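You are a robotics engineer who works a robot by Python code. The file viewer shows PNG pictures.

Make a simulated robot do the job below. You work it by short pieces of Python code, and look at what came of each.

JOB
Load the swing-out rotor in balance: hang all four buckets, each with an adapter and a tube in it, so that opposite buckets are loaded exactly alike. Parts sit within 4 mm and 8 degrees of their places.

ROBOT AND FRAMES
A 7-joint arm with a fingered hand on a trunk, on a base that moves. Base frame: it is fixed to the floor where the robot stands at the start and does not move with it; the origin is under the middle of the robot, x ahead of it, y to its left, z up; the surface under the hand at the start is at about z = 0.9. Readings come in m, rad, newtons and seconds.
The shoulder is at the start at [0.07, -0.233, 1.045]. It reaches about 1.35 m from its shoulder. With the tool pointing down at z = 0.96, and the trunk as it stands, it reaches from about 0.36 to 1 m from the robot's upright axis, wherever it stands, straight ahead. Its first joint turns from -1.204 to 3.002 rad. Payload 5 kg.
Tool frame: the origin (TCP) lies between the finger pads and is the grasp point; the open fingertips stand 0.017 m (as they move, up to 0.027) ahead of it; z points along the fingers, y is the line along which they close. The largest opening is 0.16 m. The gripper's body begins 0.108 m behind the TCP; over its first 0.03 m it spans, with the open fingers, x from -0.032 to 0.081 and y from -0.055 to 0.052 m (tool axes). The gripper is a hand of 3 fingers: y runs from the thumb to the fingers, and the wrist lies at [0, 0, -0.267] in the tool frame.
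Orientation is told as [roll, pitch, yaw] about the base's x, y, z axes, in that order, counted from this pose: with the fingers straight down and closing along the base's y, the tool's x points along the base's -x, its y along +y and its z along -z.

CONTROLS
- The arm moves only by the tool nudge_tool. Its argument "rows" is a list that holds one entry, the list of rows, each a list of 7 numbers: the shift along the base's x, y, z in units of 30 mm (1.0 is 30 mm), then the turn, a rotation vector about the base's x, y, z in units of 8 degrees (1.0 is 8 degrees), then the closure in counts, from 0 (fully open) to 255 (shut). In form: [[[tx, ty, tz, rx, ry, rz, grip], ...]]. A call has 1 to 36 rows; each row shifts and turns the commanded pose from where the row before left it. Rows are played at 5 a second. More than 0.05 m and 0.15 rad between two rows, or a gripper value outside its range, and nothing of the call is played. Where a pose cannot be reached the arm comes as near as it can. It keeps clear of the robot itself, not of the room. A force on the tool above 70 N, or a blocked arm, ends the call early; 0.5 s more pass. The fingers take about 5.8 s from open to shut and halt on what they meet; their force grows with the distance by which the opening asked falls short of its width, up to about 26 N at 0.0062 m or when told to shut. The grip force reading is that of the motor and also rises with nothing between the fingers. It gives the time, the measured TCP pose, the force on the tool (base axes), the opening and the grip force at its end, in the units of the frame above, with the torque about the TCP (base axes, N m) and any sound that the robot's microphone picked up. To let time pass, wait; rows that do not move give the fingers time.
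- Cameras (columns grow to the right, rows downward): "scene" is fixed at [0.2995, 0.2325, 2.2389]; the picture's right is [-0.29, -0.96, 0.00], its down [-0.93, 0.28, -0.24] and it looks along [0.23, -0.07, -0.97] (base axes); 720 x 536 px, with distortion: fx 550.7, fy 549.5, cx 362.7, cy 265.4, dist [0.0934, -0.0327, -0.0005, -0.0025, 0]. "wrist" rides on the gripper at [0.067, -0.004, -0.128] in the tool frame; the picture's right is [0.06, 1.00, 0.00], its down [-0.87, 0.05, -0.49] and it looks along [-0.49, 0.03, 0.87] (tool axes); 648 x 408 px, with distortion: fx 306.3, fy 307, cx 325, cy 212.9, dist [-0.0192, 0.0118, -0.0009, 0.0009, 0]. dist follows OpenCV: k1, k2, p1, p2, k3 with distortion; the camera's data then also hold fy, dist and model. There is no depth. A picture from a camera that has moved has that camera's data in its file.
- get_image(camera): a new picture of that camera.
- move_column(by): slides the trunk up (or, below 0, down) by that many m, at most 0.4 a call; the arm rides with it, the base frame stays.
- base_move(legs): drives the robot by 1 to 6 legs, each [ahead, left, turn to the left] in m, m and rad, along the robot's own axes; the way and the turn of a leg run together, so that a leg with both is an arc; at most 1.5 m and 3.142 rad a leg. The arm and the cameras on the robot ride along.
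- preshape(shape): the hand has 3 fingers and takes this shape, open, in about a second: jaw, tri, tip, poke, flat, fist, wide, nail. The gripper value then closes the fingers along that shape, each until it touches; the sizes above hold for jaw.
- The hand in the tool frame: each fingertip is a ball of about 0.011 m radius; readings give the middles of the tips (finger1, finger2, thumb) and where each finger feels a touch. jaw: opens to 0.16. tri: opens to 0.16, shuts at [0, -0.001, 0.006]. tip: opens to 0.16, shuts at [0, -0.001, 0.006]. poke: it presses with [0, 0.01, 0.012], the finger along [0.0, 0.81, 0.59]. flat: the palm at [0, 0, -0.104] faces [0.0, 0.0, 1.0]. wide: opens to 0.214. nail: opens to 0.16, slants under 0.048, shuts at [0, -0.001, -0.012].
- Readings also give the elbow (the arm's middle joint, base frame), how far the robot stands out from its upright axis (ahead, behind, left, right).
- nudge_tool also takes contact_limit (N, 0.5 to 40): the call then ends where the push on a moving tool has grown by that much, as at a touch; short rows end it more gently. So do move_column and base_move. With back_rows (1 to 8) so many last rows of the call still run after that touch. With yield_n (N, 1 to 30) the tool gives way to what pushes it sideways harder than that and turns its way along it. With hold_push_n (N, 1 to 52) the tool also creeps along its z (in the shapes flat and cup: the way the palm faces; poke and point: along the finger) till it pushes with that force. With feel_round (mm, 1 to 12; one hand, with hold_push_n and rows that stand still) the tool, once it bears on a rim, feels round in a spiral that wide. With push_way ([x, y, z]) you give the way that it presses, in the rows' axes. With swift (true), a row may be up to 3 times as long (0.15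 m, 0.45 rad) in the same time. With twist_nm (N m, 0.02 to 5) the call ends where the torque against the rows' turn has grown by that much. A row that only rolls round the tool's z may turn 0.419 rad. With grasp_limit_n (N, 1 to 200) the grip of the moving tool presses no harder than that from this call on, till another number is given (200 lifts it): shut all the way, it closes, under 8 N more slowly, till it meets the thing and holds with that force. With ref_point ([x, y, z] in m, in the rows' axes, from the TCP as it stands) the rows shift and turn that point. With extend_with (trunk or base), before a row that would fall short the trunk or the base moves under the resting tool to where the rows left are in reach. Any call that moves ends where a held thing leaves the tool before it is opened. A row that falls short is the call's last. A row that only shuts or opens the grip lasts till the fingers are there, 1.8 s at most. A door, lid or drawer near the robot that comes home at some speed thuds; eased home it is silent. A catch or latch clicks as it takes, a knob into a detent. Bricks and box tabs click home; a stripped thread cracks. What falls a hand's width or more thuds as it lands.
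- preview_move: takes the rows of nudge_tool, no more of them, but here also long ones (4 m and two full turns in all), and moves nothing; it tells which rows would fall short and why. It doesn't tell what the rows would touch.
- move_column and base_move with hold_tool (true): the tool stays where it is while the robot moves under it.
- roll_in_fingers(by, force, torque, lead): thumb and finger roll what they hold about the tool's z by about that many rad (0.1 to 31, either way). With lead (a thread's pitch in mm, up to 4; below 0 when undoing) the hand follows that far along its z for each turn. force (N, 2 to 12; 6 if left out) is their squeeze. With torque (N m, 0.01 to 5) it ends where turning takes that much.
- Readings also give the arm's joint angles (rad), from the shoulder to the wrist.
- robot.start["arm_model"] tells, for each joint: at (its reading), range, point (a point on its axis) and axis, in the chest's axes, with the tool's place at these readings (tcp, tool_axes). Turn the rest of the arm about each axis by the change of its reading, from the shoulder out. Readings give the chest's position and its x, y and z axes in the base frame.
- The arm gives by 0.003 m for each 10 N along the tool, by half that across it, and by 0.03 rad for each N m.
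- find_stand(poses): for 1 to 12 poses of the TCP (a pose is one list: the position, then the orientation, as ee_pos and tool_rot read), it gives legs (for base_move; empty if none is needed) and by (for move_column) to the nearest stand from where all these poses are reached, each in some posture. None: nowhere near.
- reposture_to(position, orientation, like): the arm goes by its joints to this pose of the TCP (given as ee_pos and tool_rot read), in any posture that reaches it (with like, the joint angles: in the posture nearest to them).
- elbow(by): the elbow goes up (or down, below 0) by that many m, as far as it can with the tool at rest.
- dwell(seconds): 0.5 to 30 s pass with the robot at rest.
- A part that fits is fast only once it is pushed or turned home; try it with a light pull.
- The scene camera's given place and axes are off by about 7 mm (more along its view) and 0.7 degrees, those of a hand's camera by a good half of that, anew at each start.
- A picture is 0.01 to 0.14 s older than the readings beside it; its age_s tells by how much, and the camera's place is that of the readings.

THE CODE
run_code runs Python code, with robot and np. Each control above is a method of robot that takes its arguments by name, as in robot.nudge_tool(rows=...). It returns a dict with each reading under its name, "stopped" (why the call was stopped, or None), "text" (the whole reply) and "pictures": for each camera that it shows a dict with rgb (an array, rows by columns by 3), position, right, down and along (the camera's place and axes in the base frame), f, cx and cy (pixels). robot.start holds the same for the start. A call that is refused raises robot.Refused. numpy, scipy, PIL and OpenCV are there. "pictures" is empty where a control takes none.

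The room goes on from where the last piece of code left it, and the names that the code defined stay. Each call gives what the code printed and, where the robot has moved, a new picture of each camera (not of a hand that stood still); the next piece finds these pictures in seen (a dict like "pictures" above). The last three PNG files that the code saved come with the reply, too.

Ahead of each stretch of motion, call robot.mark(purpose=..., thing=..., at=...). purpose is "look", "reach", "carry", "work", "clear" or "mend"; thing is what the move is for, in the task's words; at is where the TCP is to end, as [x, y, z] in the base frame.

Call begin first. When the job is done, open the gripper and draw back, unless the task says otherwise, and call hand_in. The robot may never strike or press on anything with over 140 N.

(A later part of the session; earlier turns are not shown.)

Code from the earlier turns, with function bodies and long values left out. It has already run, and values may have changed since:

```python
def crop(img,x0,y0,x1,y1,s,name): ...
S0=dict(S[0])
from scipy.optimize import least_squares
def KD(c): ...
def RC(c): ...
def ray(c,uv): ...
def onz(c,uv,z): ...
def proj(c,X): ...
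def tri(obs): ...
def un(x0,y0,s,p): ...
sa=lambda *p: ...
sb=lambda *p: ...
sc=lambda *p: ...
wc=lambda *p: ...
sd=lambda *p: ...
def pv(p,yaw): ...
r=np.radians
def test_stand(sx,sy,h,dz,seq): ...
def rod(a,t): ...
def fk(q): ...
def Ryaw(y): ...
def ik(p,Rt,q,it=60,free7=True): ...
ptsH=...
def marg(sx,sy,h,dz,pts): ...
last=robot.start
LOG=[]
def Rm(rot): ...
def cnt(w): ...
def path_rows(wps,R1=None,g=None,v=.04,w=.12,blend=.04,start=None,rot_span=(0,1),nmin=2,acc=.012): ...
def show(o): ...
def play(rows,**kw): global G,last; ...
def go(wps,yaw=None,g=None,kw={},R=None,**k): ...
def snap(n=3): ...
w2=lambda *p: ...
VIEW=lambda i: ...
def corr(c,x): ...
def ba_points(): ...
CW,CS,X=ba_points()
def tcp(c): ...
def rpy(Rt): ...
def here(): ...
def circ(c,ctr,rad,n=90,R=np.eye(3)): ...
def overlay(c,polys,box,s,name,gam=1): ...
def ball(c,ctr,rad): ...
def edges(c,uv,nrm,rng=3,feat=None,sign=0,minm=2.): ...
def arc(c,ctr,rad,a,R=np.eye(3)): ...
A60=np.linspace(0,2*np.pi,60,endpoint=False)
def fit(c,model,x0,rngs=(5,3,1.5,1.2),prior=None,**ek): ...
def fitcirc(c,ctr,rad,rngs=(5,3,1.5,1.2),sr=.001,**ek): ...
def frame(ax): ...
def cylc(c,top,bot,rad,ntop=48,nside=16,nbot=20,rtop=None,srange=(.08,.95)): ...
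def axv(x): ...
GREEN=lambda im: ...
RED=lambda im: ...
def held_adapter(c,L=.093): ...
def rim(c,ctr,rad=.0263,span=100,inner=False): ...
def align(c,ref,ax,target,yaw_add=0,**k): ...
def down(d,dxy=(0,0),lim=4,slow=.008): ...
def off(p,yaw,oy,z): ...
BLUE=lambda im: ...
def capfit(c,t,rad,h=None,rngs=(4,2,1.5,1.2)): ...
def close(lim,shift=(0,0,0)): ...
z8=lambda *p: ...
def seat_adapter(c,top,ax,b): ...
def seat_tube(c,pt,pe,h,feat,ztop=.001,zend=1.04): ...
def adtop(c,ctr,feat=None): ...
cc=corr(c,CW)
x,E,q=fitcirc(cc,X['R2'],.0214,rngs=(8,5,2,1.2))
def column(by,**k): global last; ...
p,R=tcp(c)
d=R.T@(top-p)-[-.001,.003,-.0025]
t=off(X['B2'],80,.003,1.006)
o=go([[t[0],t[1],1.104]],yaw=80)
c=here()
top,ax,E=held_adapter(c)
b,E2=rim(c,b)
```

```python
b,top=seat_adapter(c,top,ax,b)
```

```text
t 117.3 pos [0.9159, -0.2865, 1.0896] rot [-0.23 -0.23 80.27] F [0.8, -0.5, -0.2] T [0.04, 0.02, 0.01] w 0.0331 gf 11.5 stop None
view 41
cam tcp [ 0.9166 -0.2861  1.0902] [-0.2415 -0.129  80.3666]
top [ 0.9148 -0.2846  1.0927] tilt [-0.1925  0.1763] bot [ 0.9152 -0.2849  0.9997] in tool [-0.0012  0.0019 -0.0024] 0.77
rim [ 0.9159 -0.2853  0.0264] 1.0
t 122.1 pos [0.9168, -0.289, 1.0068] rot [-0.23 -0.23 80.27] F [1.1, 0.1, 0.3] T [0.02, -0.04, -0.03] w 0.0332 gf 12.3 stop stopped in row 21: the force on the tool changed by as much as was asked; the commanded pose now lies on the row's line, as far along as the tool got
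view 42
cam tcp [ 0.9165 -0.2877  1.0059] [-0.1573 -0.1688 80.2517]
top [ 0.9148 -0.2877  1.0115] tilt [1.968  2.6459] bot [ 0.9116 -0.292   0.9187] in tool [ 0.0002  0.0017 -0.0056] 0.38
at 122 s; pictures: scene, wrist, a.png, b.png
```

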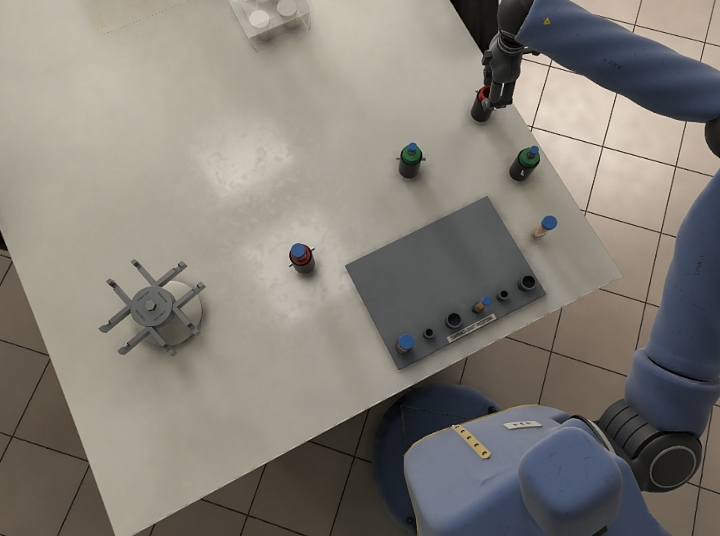

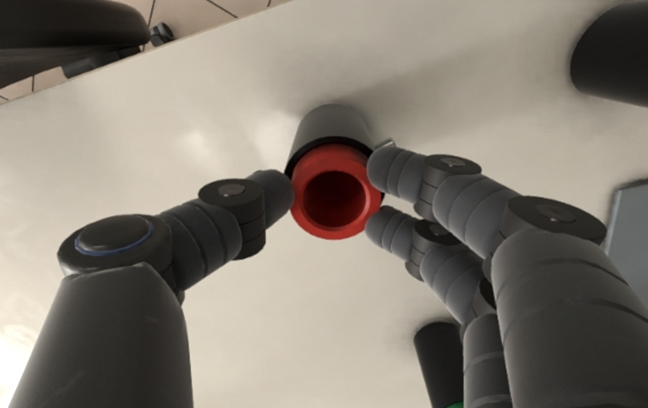

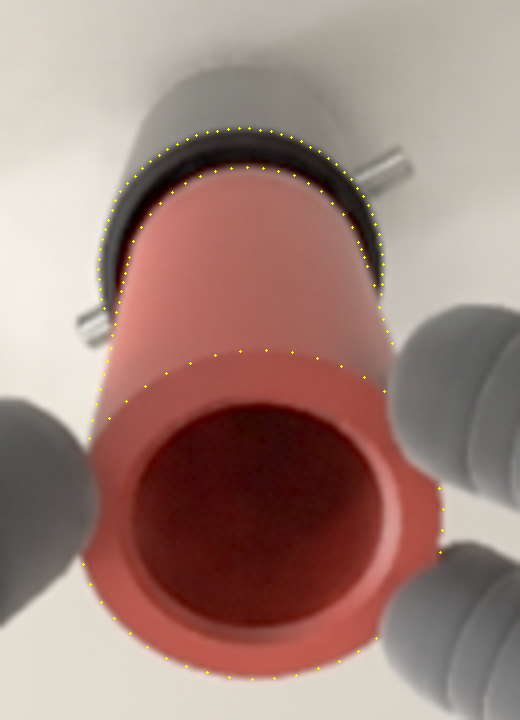

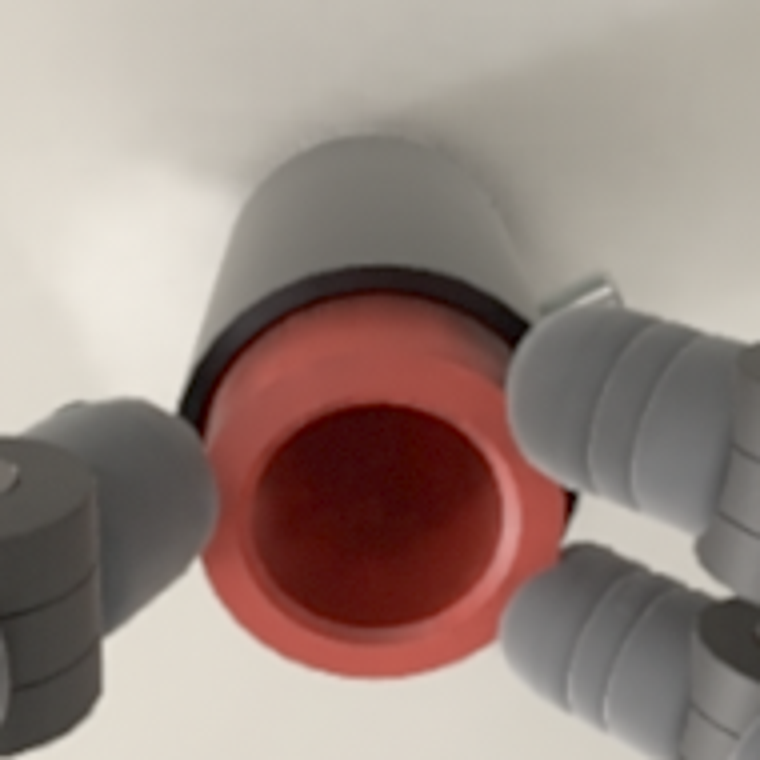

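```python
X['B2']=np.array([.9152,-.2862,.9944])
robot.mark(purpose='clear',thing='second red adapter',at=[.9166,-.288,1.04])
play([[0,0,0,0,0,0,cnt(.047)]])
X['L2']=np.array([.5535,-.2995,1.0242])
t=off(X['L2'],80,.0025,1.024)
robot.mark(purpose='reach',thing='second large full tube',at=t.tolist())
p=np.array(last['ee_pos'])
o=go([[p[0],p[1],1.095],t+[0,0,.07],t+[0,0,.04]],yaw=80,blend=.05);c=here()
x,E,q=capfit(c,X['L2'],.0161,rngs=(8,5,2,1.2));print(x,q)
overlay(c,[E],(220,70,450,280),4,'a.png')
```

```text
t 123.3 pos [0.9164, -0.2893, 1.0055] rot [-0.23 -0.23 80.27] F [-0.3, -0.1, -0.6] T [0.03, 0.03, 0.0] w 0.046 gf 0.1 stop None
t 126.8 pos [0.5559, -0.3008, 1.0654] rot [-0.23  0.17 80.21] F [1.1, -1.0, 0.3] T [-0.02, 0.02, 0.02] w 0.0459 gf 0.0 stop None
view 43
cam tcp [ 0.5556 -0.3003  1.0648] [-0.2043  0.259  80.249 ]
[ 0.5526 -0.2995  0.0162  0.0121] 0.9558823529411765
at 127 s; pictures: scene, wrist, a.png
```

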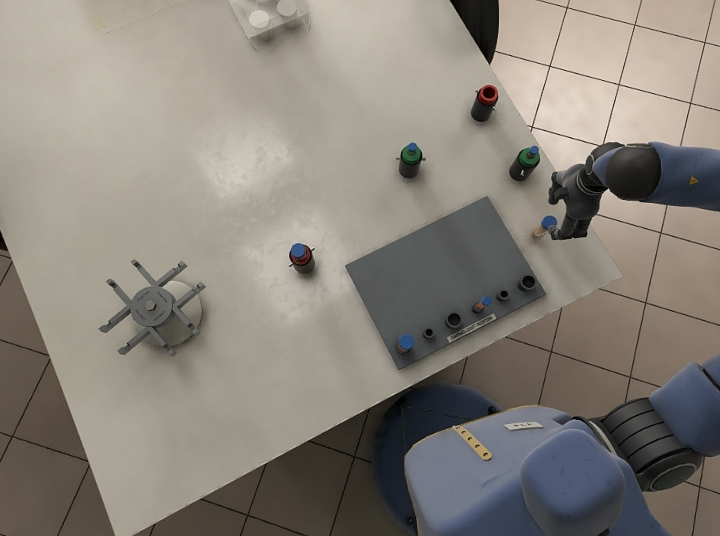

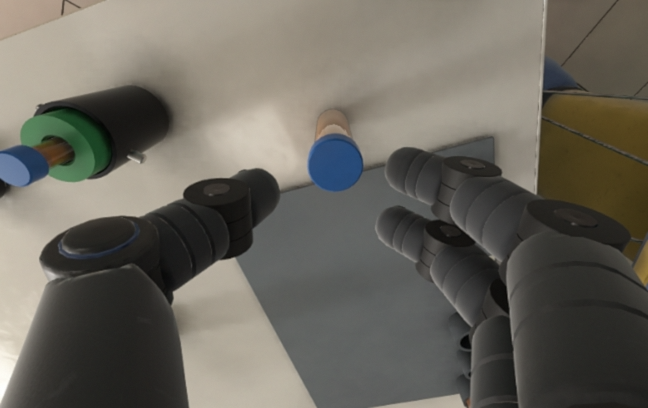

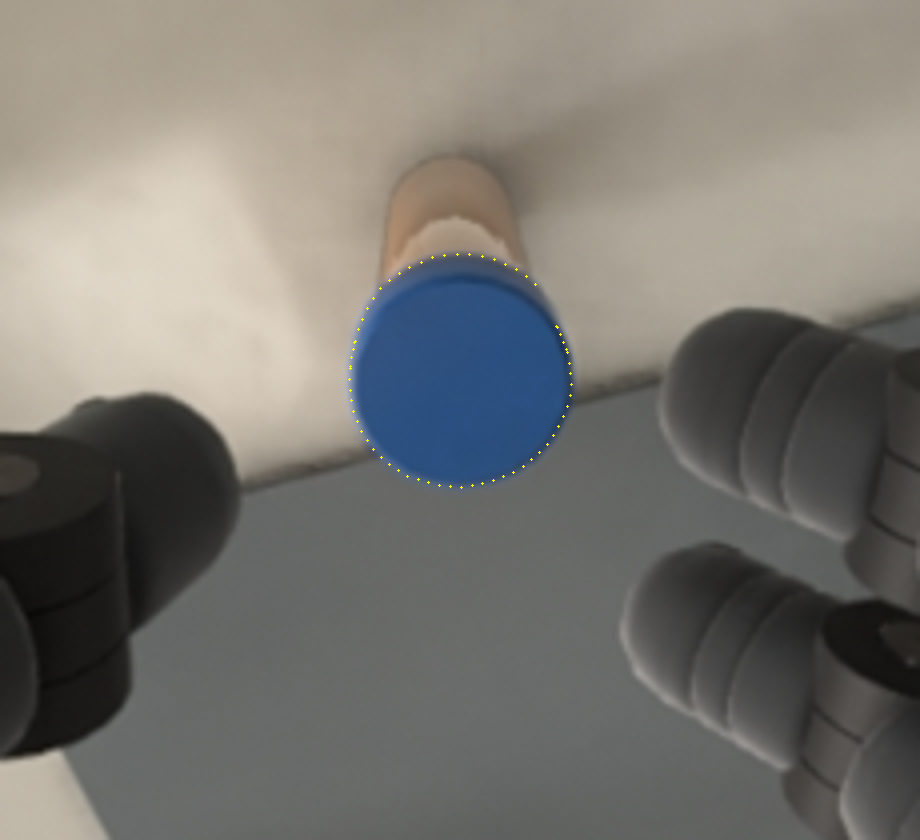

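```python
t=off([x[0],x[1],0],80,.0025,1.024)
o=go([t],yaw=80,start=tcp(c),v=.015,acc=.007);c=here()
p,R=tcp(c);x,E,q=capfit(c,[x[0],x[1],1.0242],.0161,rngs=(6,4,2,1.2));it=R.T@([x[0],x[1],1.0242]-p);print(x,q,it)
d=it-[-.0009,.0022,-.0003];assert q>.7 and np.abs(d).max()<.004
o=close(10,R@(d*[1,1,.6]))
assert .018<o['grip_width']<.026 and o['gripper_force']>5
t=off(X['B2'],25,.002,1.04)
robot.mark(purpose='carry',thing='second large full tube',at=t.tolist())
column(.155)
o=go([[t[0]-.03,t[1],1.179],[t[0],t[1],1.142]],yaw=25,blend=.05,v=.035);c=here()
print(o['fingertips'],o.get('touch'),o['joint angles'])
overlay(c,[],(280,70,400,240),8,'a.png',gam=.8)
```

```text
t 128.0 pos [0.5554, -0.2991, 1.0239] rot [ 0.11 -0.17 79.7 ] F [0.8, -0.1, -0.5] T [-0.02, -0.01, -0.01] w 0.0459 gf 0.1 stop None
view 44
cam tcp [ 0.5553 -0.2995  1.0242] [ 0.0599 -0.092  79.7272]
[ 0.5527 -0.2998  0.016   0.0128] 0.9705882352941176 [0.0008 0.0025 0.    ]
t 129.7 pos [0.5552, -0.302, 1.0238] rot [ 0.   -0.17 79.7 ] F [-0.3, 0.4, 0.2] T [-0.02, 0.03, -0.02] w 0.0239 gf 7.2 stop None
[[0.0153, 0.021, 0.0067], [-0.0153, 0.0235, 0.0071], [-0.0002, -0.0242, 0.0049]] [[0.0099, 0.0134, 0.0061], [-0.011, 0.0149, 0.007], [-0.001, -0.0135, 0.0062]] [-0.15, 0.05, 0.08]
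t 132.1 pos [0.5548, -0.3018, 1.1781] rot [ 0.   -0.29 79.7 ] F [0.2, -0.5, -0.1] T [-0.03, 0.0, 0.01] w 0.0222 gf 10.0 stop None
t 135.3 pos [0.9162, -0.289, 1.1432] rot [ 0.17  0.   25.44] F [-0.1, -0.6, -0.6] T [0.0, -0.02, 0.01] w 0.0222 gf 9.6 stop None
view 45
cam tcp [ 0.9172 -0.287   1.1427] [ 0.0379  0.105  25.3788]
[[0.0153, 0.021, 0.0067], [-0.0153, 0.0235, 0.0071], [-0.0003, -0.0233, 0.0045]] [[0.0099, 0.0137, 0.006], [-0.0118, 0.0173, 0.0069], [-0.0009, -0.0141, 0.0072]] [2.124, 0.478, -2.262, 1.351, -1.276, 0.557, 0.342]
at 135 s; pictures: scene, wrist, a.png
```

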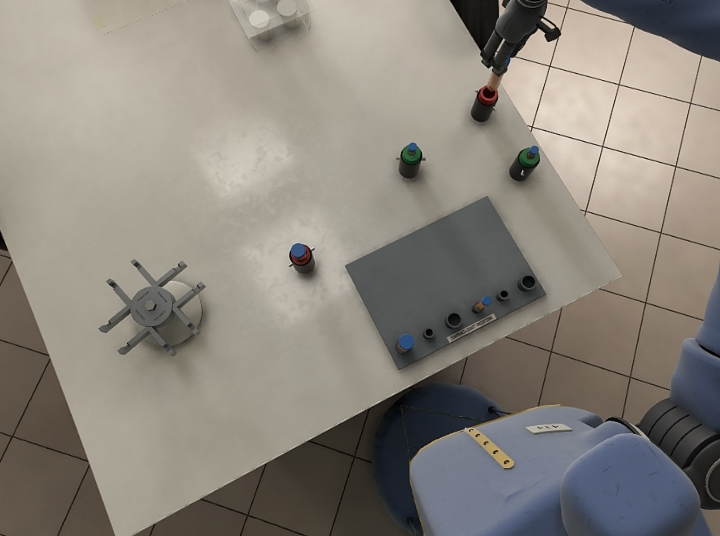

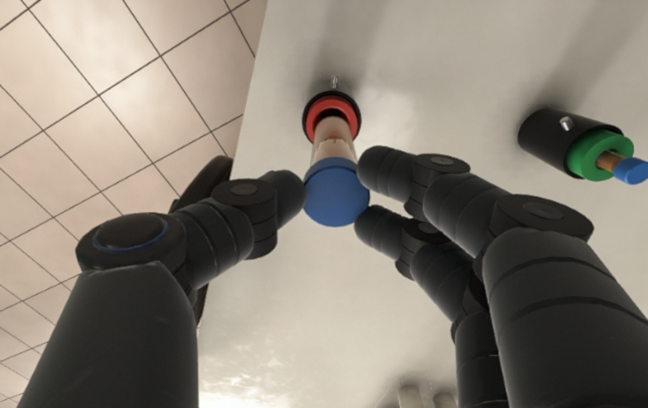

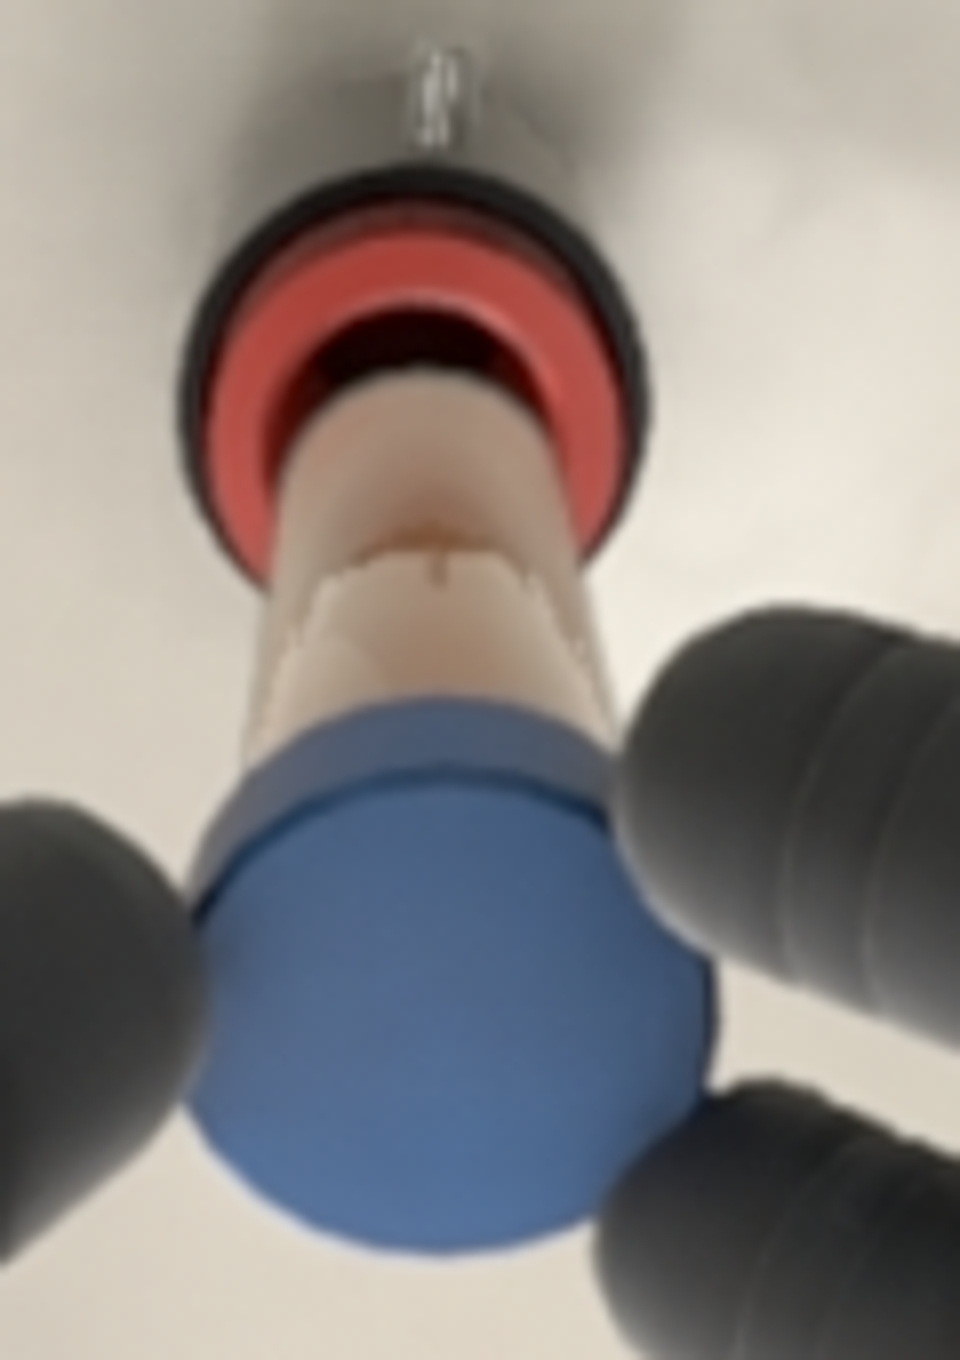

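```python
h=seat_tube(c,z8(448,1022),z8(421,508),X['B2'],RED,.0003,zend=1.04)
```

```text
rim [ 0.9156 -0.2842  0.0264] 0.98
rim [ 0.9156 -0.2842  0.0264] 1.0
[ 0.9163 -0.2847  1.143 ] [ 0.9132 -0.2858  1.043 ]
t 136.2 pos [0.9164, -0.2875, 1.1242] rot [ 0.23 -1.49 24.87] F [0.4, -0.2, -0.6] T [-0.01, -0.01, -0.01] w 0.0222 gf 9.8 stop None
view 46
cam tcp [ 0.9144 -0.2873  1.1237] [ 0.1689 -1.5688 24.8592]
rim [ 0.9132 -0.2854  0.0264] 1.0
rim [ 0.9132 -0.2854  0.0264] 1.0
[ 0.9136 -0.285   1.124 ] [ 0.913  -0.2847  1.024 ]
t 141.0 pos [0.9166, -0.2879, 1.0405] rot [ 0.23 -1.49 24.87] F [0.2, 0.2, 0.1] T [0.01, 0.02, -0.03] w 0.0226 gf 9.6 stop stopped in row 22: the force on the tool changed by as much as was asked; the commanded pose now lies on the row's line, as far along as the tool got
view 47
cam tcp [ 0.915  -0.2878  1.0411] [ 0.2314 -1.4915 24.932 ]
[[0.0153, 0.021, 0.0067], [-0.0153, 0.0235, 0.0071], [-0.0003, -0.0233, 0.0045]] [[0.0104, 0.0143, 0.0061], [-0.0107, 0.0156, 0.0073], [-0.0011, -0.0142, 0.0062]]
at 141 s; pictures: scene, wrist, a.png, b.png
```

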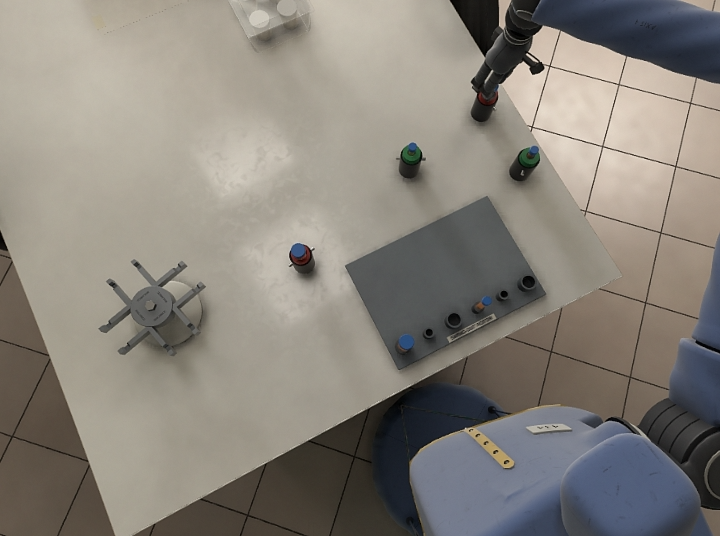

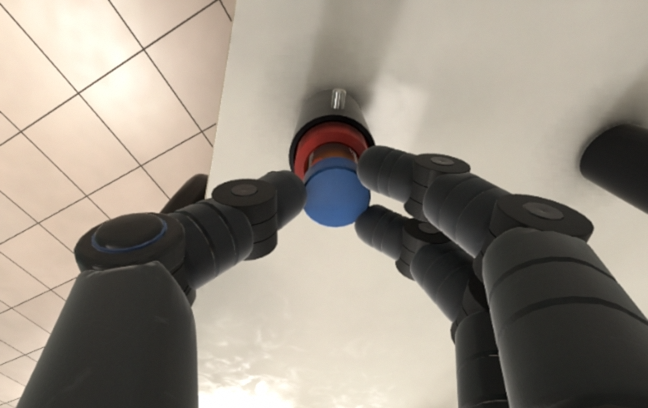

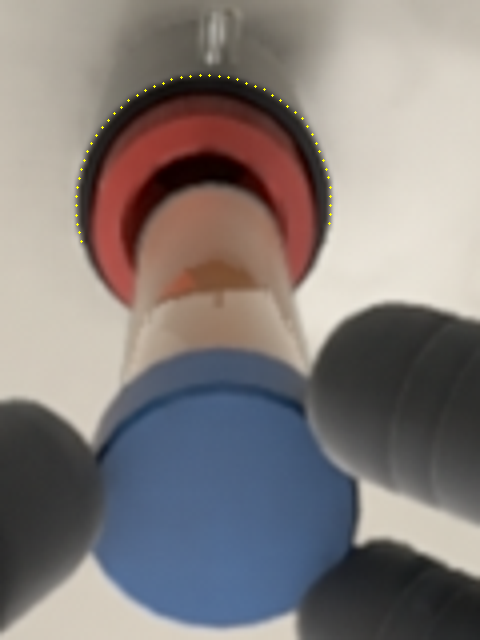

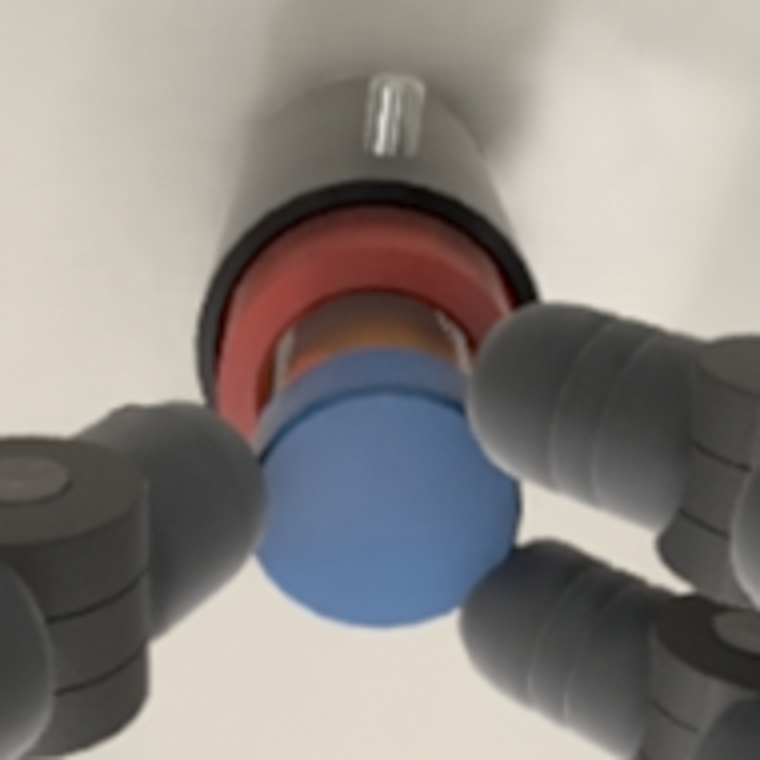

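```python
q35=lambda *p:un(225,265,6,p);q29=lambda *p:un(235,295,6,p)
SL={'A':0,'D':90,'C':180,'B':270}
RO=[(35,'B','e','+o','b',q35(291,344)),(35,'B','e','+i','b',q35(329,336)),(35,'B','e','+o','t',q35(277,437)),(35,'B','e','-i','b',q35(574,261)),(35,'B','e','-o','b',q35(617,252)),(35,'B','e','-i','t',q35(574,352)),
(35,'C','e','+o','b',q35(1059,381)),(35,'C','e','+i','t',q35(1097,501)),(35,'C','n-','+o','n',q35(972,453)),(35,'C','n+','+o','n',q35(1012,445)),(35,'C','c+','+i','t',q35(1057,511)),(35,'C','c-','+i','t',q35(978,529)),
(35,'C','e','-i','b',q35(1134,559)),(35,'C','e','-o','t',q35(1170,674)),(35,'C','n-','-i','n',q35(1055,628)),(35,'C','n+','-i','n',q35(1093,620)),(35,'C','c+','-o','t',q35(1132,683)),(35,'C','c-','-o','t',q35(1060,698)),
(35,'A','e','-o','b',q35(161,622)),(35,'A','e','-o','t',q35(140,717)),(35,'A','e','-i','t',q35(157,737)),(35,'A','n+','-o','n',q35(199,657)),(35,'A','n-','-o','n',q35(233,649)),(35,'A','c-','-i','t',q35(265,713)),(35,'A','e','+i','b',q35(286,767)),(35,'A','n+','+i','n',q35(324,803)),(35,'A','n-','+i','n',q35(357,796)),
(29,'B','e','+o','b',q29(204,357)),(29,'B','e','+i','b',q29(247,347)),(29,'B','e','+o','t',q29(185,468)),(29,'B','e','-i','b',q29(512,274)),(29,'B','e','-o','b',q29(560,263)),(29,'C','e','+o','b',q29(1039,394)),(29,'C','e','+i','t',q29(1080,534)),(29,'C','n-','+o','n',q29(946,476)),(29,'C','n+','+o','n',q29(989,467)),(29,'C','c+','+i','t',q29(1035,545)),(29,'C','c-','+i','t',q29(949,562)),(29,'C','e','-i','b',q29(1116,570)),(29,'A','e','-o','b',q29(65,635)),
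('s','A','e','+o','t',sb(168,291)),('s','A','e','+i','t',sb(197,267)),('s','A','e','-i','t',sb(367,134)),('s','A','e','-o','t',sb(394,112)),('s','B','e','+o','t',sb(775,127)),('s','B','e','-i','t',sb(925,292)),('s','B','e','+i','b',sb(819,168)),('s','B','e','-o','b',sb(968,331)),('s','D','e','-o','t',sb(107,668)),('s','D','e','+i','t',sb(262,849))]
def rpt(m,k,u,v,z):
    cx,cy,th,zt,ue,un_,hw,hc,vi,vo,hb,hn=m;a=th+r(SL[k])
    U={'e':ue,'n+':un_+hw,'n-':un_-hw,'c+':un_+hc,'c-':un_-hc,'n':un_}.get(u,u);V={'+o':vo,'+i':vi,'-i':-vi,'-o':-vo}.get(v,v);Z={'t':zt,'b':zt-hb,'n':zt-hn}.get(z,z)
    return np.array([cx+U*np.cos(a)-V*np.sin(a),cy+U*np.sin(a)+V*np.cos(a),Z])
SP=[(np.array([.6562,.2755,.9944]),sd(302,490)),(np.array([.686,.1505,1.005]),sa(88,234)),(np.array([.5417,.158,1.032]),sa(165,511)),(np.array([.821,-.054,.9944]),sc(188,507)),(np.array([.915,-.2858,.9944]),sc(646,154)),(np.array([.727,-.324,.9944]),sc(895,526)),(np.array([.49,-.139,1.0123]),sa(810,442)),(np.array([.5485,-.2295,1.0123]),sa(951,269)),(np.array([.3975,.0385,1.033]),sa(517,739)),(np.array([.4325,-.162,1.033]),sa(915,536)),(np.array([.553,-.2995,1.024]),sa(1098,211)),(np.array([.5413,.036,1.0123]),sa(413,446))]
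def f(x):
    C={35:corr(corr(LOG[35],CW),np.r_[x[18:21],0,0,0]),29:corr(corr(LOG[29],CW),np.r_[x[21:24],0,0,0]),'s':corr(S0,x[12:18])}
    return np.concatenate([(proj(C[v],rpt(x[:12],k,a,b,d))-uv)/.3 for v,k,a,b,d,uv in RO]+[(proj(C['s'],P_)-uv)/.4 for P_,uv in SP]+[x[12:15]/.007,x[15:18]/.01,x[18:]/.0008])
s=least_squares(f,np.r_[.625,.61,r(26),1.04,.11,.095,.004,.008,.029,.037,.03,.016,CS,np.zeros(6)],x_scale=.001,loss='soft_l1')
RM=s.x[:12];CS=s.x[12:18];print(RM,np.degrees(RM[2]),s.x[12:],np.sqrt(np.mean(s.fun**2)))
# pins: B3 in view 12 (both pin ends), B1 in view 24, B2 in view 41
for v,a,b_,ctr in [(12,z8(160,188),z8(655,562),[.7273,-.3247]),(24,z8(535,70),z8(298,665),[.8227,-.0555]),(41,un(270,70,4,(407,158)),un(270,70,4,(83,336)),[.9159,-.2853])]:
    cc=corr(LOG[v],CW)
    for z in (.965,.97,.975,.98):
        A=onz(cc,a,z);B=onz(cc,b_,z);print(v,z,((A+B)/2)[:2]-ctr,round(np.linalg.norm(A-B),4),round(np.degrees(np.arctan2(*(B-A)[1::-1])),1))
c=LOG[45];cc=corr(c,CW)
x,E,q=fit(cc,lambda x:cylc(cc,[x[0],x[1],.9944],[x[0],x[1],.911],.0263,0,12,16),X['B1'][:2]);print(x)
a=r(252.4);e=np.array([np.cos(a),np.sin(a),0])
overlay(c,[circ(cc,[*x,.9944],.0263,60)]+[proj(cc,[np.array([*x,z])+e*k for k in (.0263,.032,.0375)]) for z in (.965,.97,.975)],(510,95,648,195),9,'a.png',gam=.6)
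```

```text
[0.6282 0.6182 0.454  1.0236 0.1121 0.0945 0.0044 0.0086 0.0284 0.0377 0.0232 0.0111] 26.01451974959088 [-0.0033  0.0003 -0.0108 -0.0048  0.0052  0.0028  0.0022 -0.0002 -0.0004 -0.0005 -0.0003  0.0002] 0.7616116430913495
12 0.965 [-0.0006  0.0024] 0.0754 142.4
12 0.97 [-0.0006  0.0013] 0.0741 142.4
12 0.975 [-0.0005  0.0002] 0.0729 142.4
12 0.98 [-0.0004 -0.0009] 0.0717 142.4
24 0.965 [0.0007 0.0024] 0.0762 71.9
24 0.97 [0.0008 0.0013] 0.0749 71.9
24 0.975 [0.0009 0.0002] 0.0737 71.9
24 0.98 [ 0.001  -0.0009] 0.0724 71.9
41 0.965 [0.0004 0.0028] 0.0765 22.8
41 0.97 [0.0003 0.0015] 0.075 22.8
41 0.975 [0.0002 0.0001] 0.0735 22.8
41 0.98 [ 0.0002 -0.0012] 0.072 22.8
[ 0.821  -0.0522]
at 141 s; pictures: a.png
```

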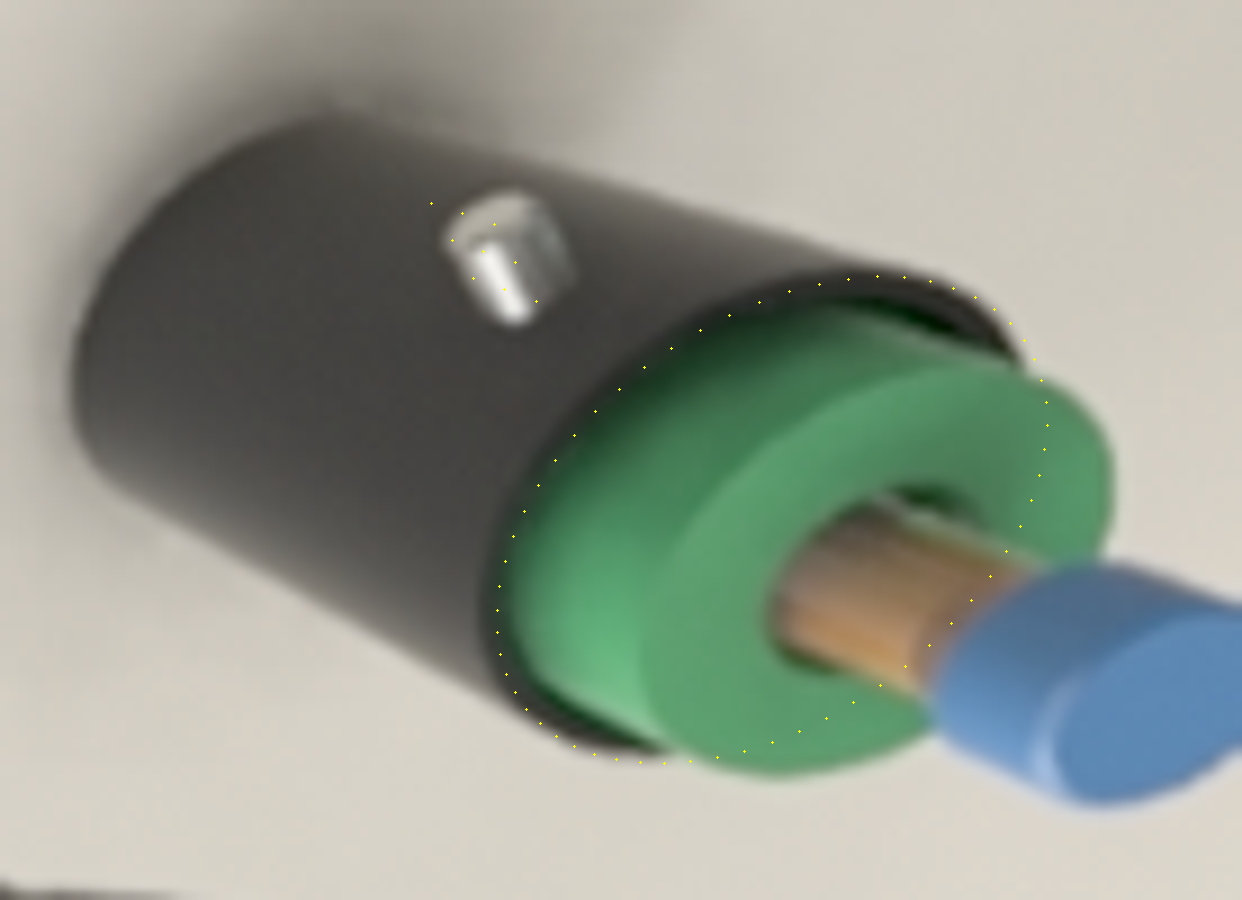

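```python
c35=corr(corr(LOG[35],CW),np.r_[s.x[18:21],0,0,0]);sC=corr(S0,CS)
for cc_ in (c35,sC):
    x,E,q=fit(cc_,lambda x:arc(cc_,[RM[0],RM[1],x[0]],x[1],A60),[1.028,.044],rngs=(3,2,1.2));print('hub z,r',x,q)
def wire(m,step=.002):
    out=[]
    for k in 'ABCD':
        for v in ('+o','+i','-i','-o'):
            P_=[rpt(m,k,u,v,z) for u,z in [(.038,'t'),('c-','t'),('n-',m[3]-.004),('n-','n'),('n+','n'),('n+',m[3]-.004),('c+','t'),('e','t'),('e','b')]]
            for a,b_ in zip(P_[:-1],P_[1:]): out+=list(np.linspace(a,b_,max(2,int(np.linalg.norm(b_-a)/step))))
    return np.array(out)
overlay(c35,[proj(c35,wire(RM)),circ(c35,[RM[0],RM[1],x[0]],x[1])],(235,290,435,408),7,'a.png')
overlay(sC,[proj(sC,wire(RM,.003)),circ(sC,[RM[0],RM[1],x[0]],x[1])],(85,245,225,370),8,'b.png')
ptsH2={k:v for k,v in ptsH.items() if not k.startswith('B2')}
for t,h in [(.3,10),(.35,10),(.4,5),(.4,10),(.45,0),(.45,5),(.5,0)]:
    for dz in (.285,.36,.44):
        o=marg(-.177*t,.984*t,h,dz,ptsH2);print(t,h,dz,[(k,float(o[k])) for k in sorted(o,key=o.get)[:4]])
for uv in [(622,276),(400,391),(133,536)]: print(onz(sC,np.array(uv,float),.91))
```

```text
hub z,r [1.0257 0.0448] 0.55
hub z,r [1.0266 0.0448] 0.6666666666666666
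0.3 10 0.285 [('B3h', -0.03), ('B3', 0.13), ('D', 0.22), ('Dl', 0.22)]
0.3 10 0.36 [('B3h', 0.04), ('B3', 0.22), ('Dl', 0.22), ('D', 0.23)]
0.3 10 0.44 [('B3h', 0.12), ('Dl', 0.21), ('D', 0.22), ('Al', 0.26)]
0.35 10 0.285 [('B3h', -0.04), ('B3', 0.13), ('B1', 0.25), ('D', 0.3)]
0.35 10 0.36 [('B3h', 0.03), ('B3', 0.22), ('Dl', 0.3), ('B1', 0.31)]
0.35 10 0.44 [('B3h', 0.11), ('Dl', 0.29), ('D', 0.3), ('B3', 0.33)]
0.4 5 0.285 [('B3h', 0.02), ('B3', 0.18), ('B1', 0.27), ('Dl', 0.29)]
0.4 5 0.36 [('B3h', 0.09), ('B3', 0.26), ('Dl', 0.29), ('D', 0.3)]
0.4 5 0.44 [('B3h', 0.17), ('Dl', 0.28), ('D', 0.29), ('A', 0.32)]
0.4 10 0.285 [('B3h', -0.05), ('B3', 0.13), ('B1', 0.24), ('B4h', 0.28)]
0.4 10 0.36 [('B3h', 0.02), ('B3', 0.22), ('B1', 0.3), ('B4h', 0.31)]
0.4 10 0.44 [('B3h', 0.11), ('B3', 0.33), ('B4h', 0.33), ('Dl', 0.36)]
0.45 0 0.285 [('B3h', 0.06), ('B3', 0.21), ('B1', 0.27), ('A', 0.28)]
0.45 0 0.36 [('B3h', 0.12), ('B3', 0.28), ('Dl', 0.28), ('A', 0.29)]
0.45 0 0.44 [('B3h', 0.2), ('Dl', 0.27), ('D', 0.28), ('Al', 0.29)]
0.45 5 0.285 [('B3h', 0.01), ('B3', 0.18), ('B1', 0.26), ('B4h', 0.29)]
0.45 5 0.36 [('B3h', 0.08), ('B3', 0.26), ('B1', 0.31), ('B4h', 0.31)]
0.45 5 0.44 [('B3h', 0.16), ('B3', 0.34), ('B4h', 0.34), ('Dl', 0.35)]
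0.5 0 0.285 [('B3h', 0.04), ('B3', 0.19), ('B1', 0.26), ('B4h', 0.3)]
0.5 0 0.36 [('B3h', 0.11), ('B3', 0.27), ('B1', 0.31), ('B4h', 0.32)]
0.5 0 0.44 [('B3h', 0.19), ('B3', 0.34), ('B4h', 0.34), ('Dl', 0.34)]
[ 0.3936 -0.4658  0.91  ]
[0.2875 0.1412 0.91  ]
[0.1722 0.7886 0.91  ]
at 141 s; pictures: a.png, b.png
```

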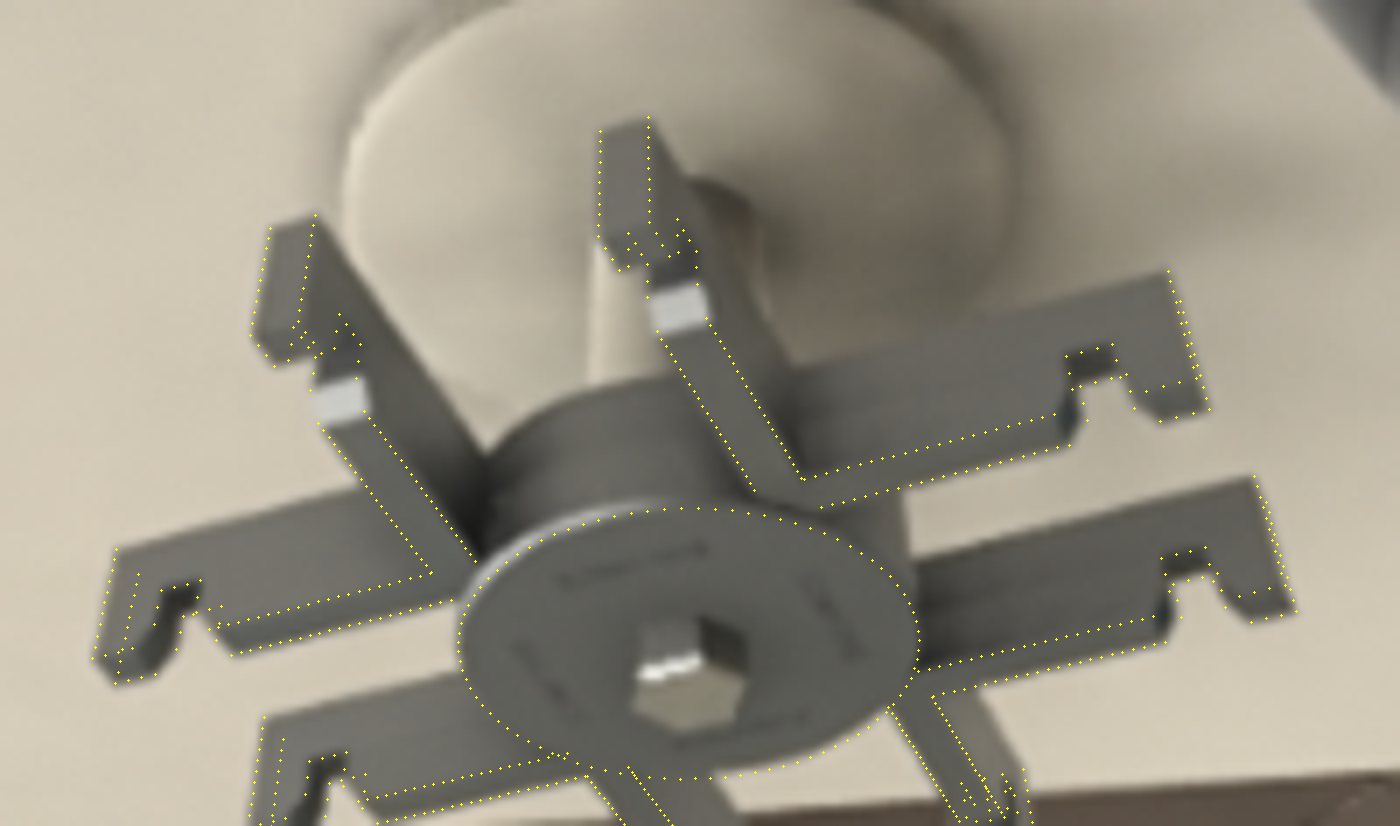

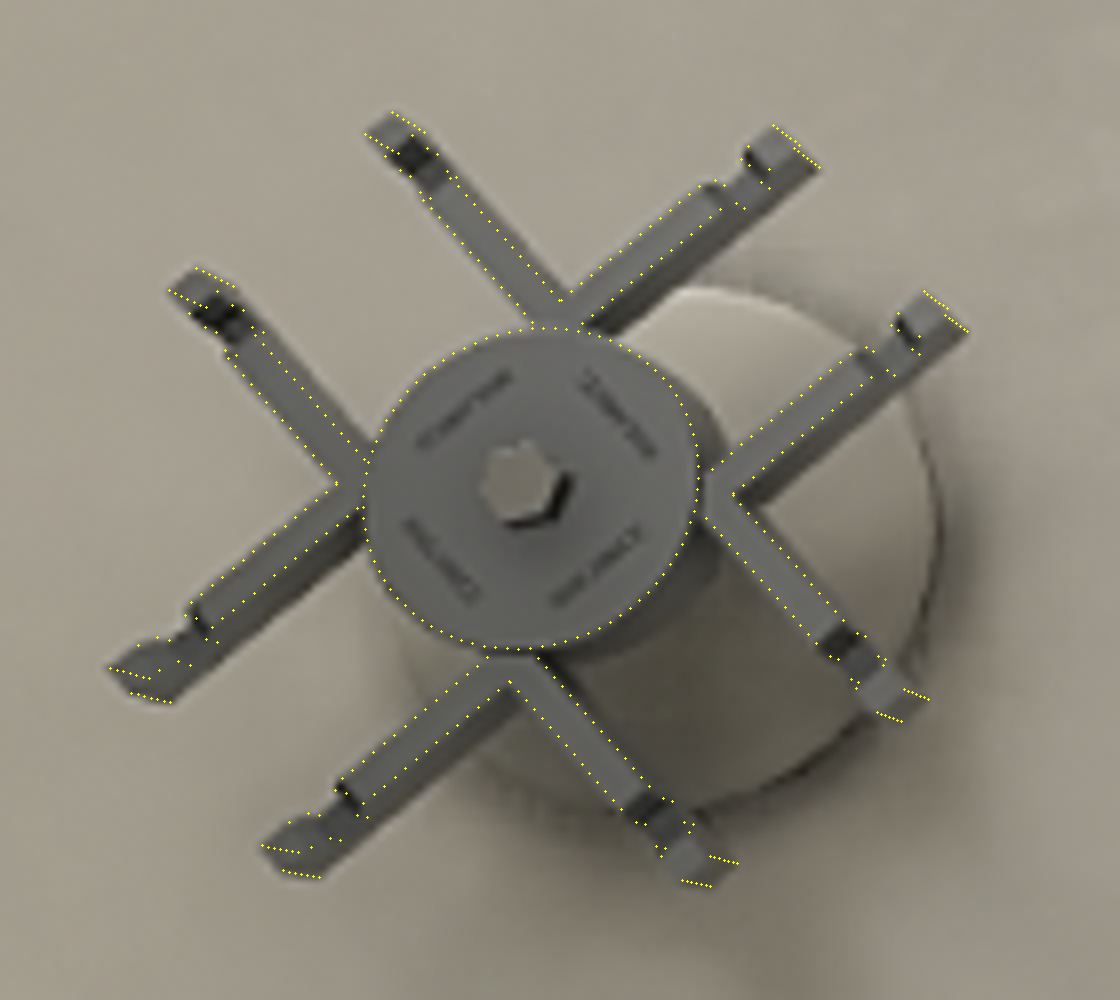

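```python
c=LOG[47];b,E=rim(c,X['B2'],span=85);b,E=rim(c,b,span=85)
t=off(b,23,.002,.988)
robot.mark(purpose='reach',thing='bucket with red adapter and large tube',at=t.tolist())
play([[0,0,0,0,0,0,cnt(.066)]])
o=go([t],yaw=23,start=tcp(c),v=.015,acc=.007);c=here()
b,E=rim(c,b,span=85);p,R=tcp(c);print(R.T@(b-p),o['fingertips'])
overlay(c,[E],(220,70,450,330),4,'a.png',gam=.6)
```

```text
rim [ 0.9139 -0.2859  0.0264] 0.96
rim [ 0.9139 -0.2859  0.0264] 0.94
t 142.4 pos [0.9158, -0.2889, 1.0394] rot [ 0.23 -1.49 24.87] F [0.6, 0.0, 0.3] T [0.0, 0.0, 0.01] w 0.0653 gf 0.4 stop None
t 144.1 pos [0.9144, -0.2888, 0.9873] rot [ 0.   -0.17 23.26] F [0.3, 0.4, -0.1] T [-0.02, 0.01, 0.0] w 0.0653 gf 0.1 stop None
view 48
cam tcp [ 0.9155 -0.2892  0.989 ] [-0.0116 -0.2586 23.2315]
rim [ 0.9149 -0.2866  0.0264] 1.0
[-0.0005  0.0026 -0.0054] [[0.0144, 0.043, 0.0057], [-0.0153, 0.0429, 0.0058], [0.0005, -0.0451, 0.0047]]
at 144 s; pictures: scene, wrist, a.png
```

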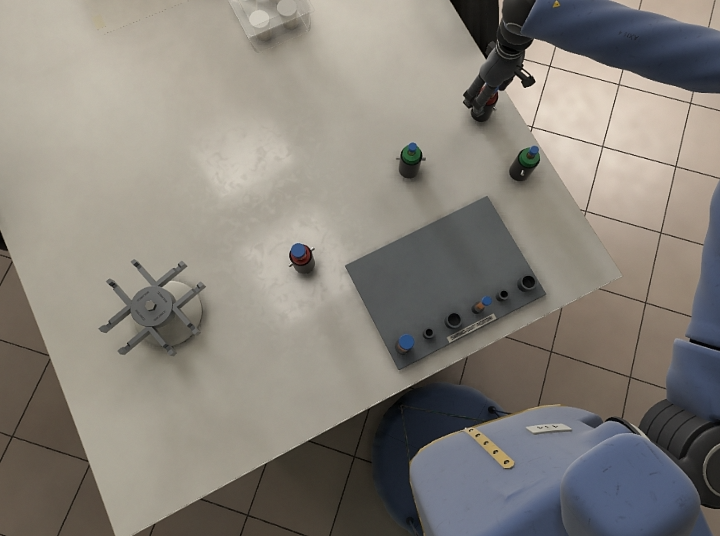

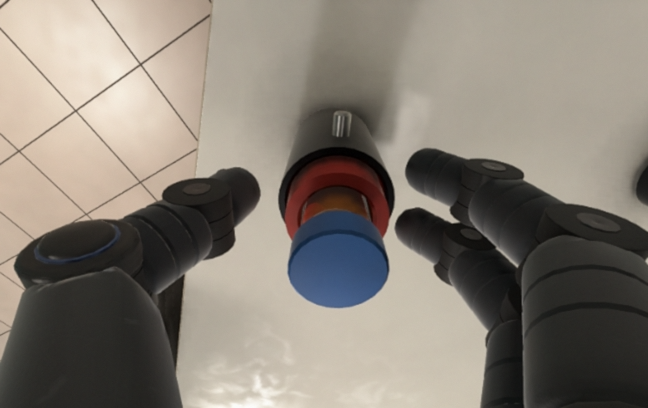

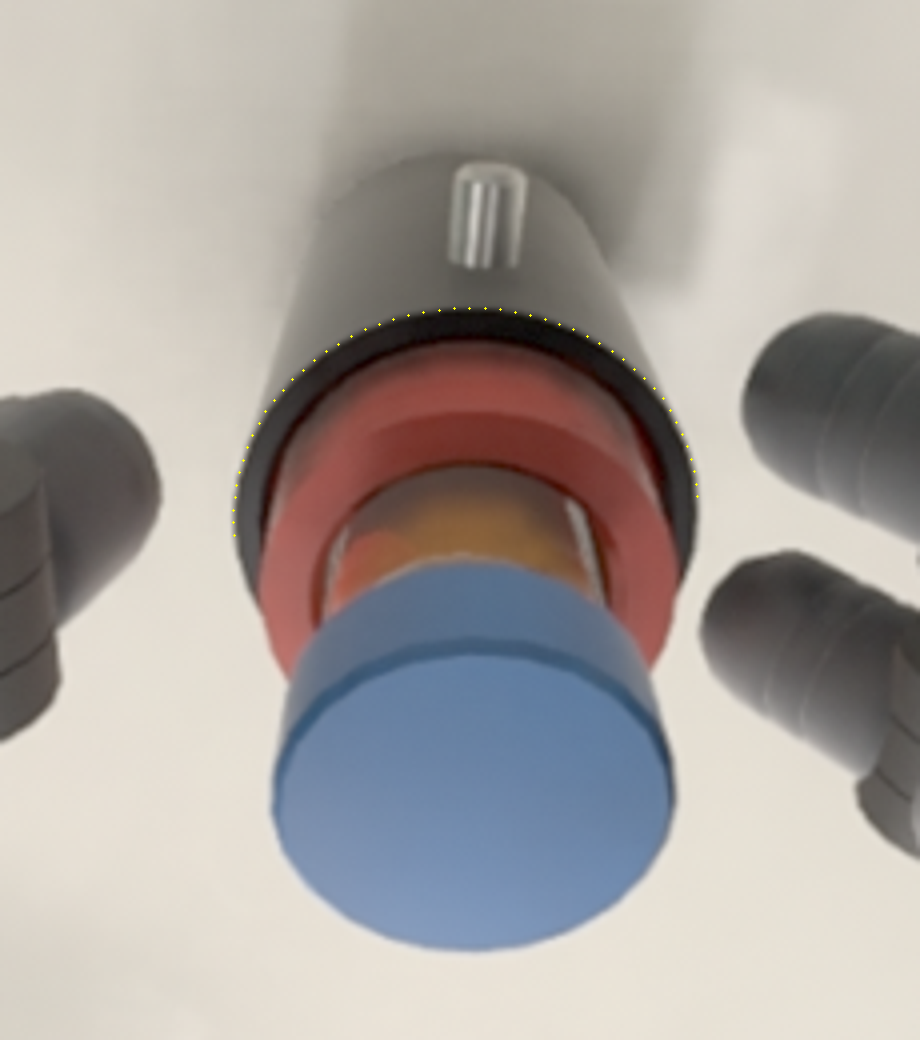

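```python
o=close(20,(0,0,-.0007))
assert .04<o['grip_width']<.05 and o['gripper_force']>6
o=play([[0,0,0,0,0,0,255]]) if o['gripper_force']<14 else o
tD=rpt(RM,'D','n',0,1.029)
robot.mark(purpose='carry',thing='bucket with red adapter and large tube',at=tD.tolist())
o=column(.165);c=here();print(o['text'])
overlay(c,[],(220,70,450,330),4,'a.png',gam=.6)
```

```text
t 146.4 pos [0.9149, -0.2886, 0.988] rot [ 0.11 -0.17 23.26] F [0.2, 0.5, -1.0] T [0.03, 0.01, 0.0] w 0.0449 gf 20.2 stop None
[[0.0145, 0.0329, 0.0061], [-0.0147, 0.0337, 0.0058], [0.0005, -0.0325, 0.0052]] [[0.0112, 0.0257, 0.0063], [-0.0133, 0.0267, 0.0069], [-0.0023, -0.0247, 0.0055]] [-0.61, 0.19, 0.1]
t 149.0 pos [0.9153, -0.2889, 1.1511] rot [ 0.   -0.17 23.26] F [0.3, -0.5, -2.5] T [-0.03, 0.01, -0.03] w 0.0449 gf 20.3 stop None
view 49
cam tcp [ 0.9148 -0.2873  1.1524] [ 0.0754 -0.2615 23.3258]
time_s: 149.0
ee_pos: [0.9153, -0.2889, 1.1511]
tool_rot: [0.0, -0.003, 0.406]
wrist_force: [0.3, -0.5, -2.5]
wrist_torque: [-0.03, 0.01, -0.03]
grip_width: 0.0449
gripper_force: 20.3
shape: jaw
fingertips: [[0.0145, 0.0329, 0.0061], [-0.0147, 0.0337, 0.0058], [0.0005, -0.0325, 0.0052]]
touch: [[0.0114, 0.0264, 0.0058], [-0.0128, 0.0273, 0.0063], [-0.0023, -0.0239, 0.0052]]
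joint angles: [1.92, 0.531, -2.189, 1.388, -1.19, 0.365, 0.429]
elbow: [0.5488, -0.4904, 1.6425]
trunk travel left (down, up): [-0.886, 0.054]
robot x, y, heading: [-0.0022, 0.003, -0.0]
stands out: [0.976, 0.28, 0.28, 0.6]
chest position: [0.0086, -0.0067, 1.493]
chest axes: [[1.0, 0.0, -0.0059], [0.0, 1.0, 0.004], [0.0059, -0.004, 1.0]]
at 149 s; pictures: scene, wrist, a.png
```

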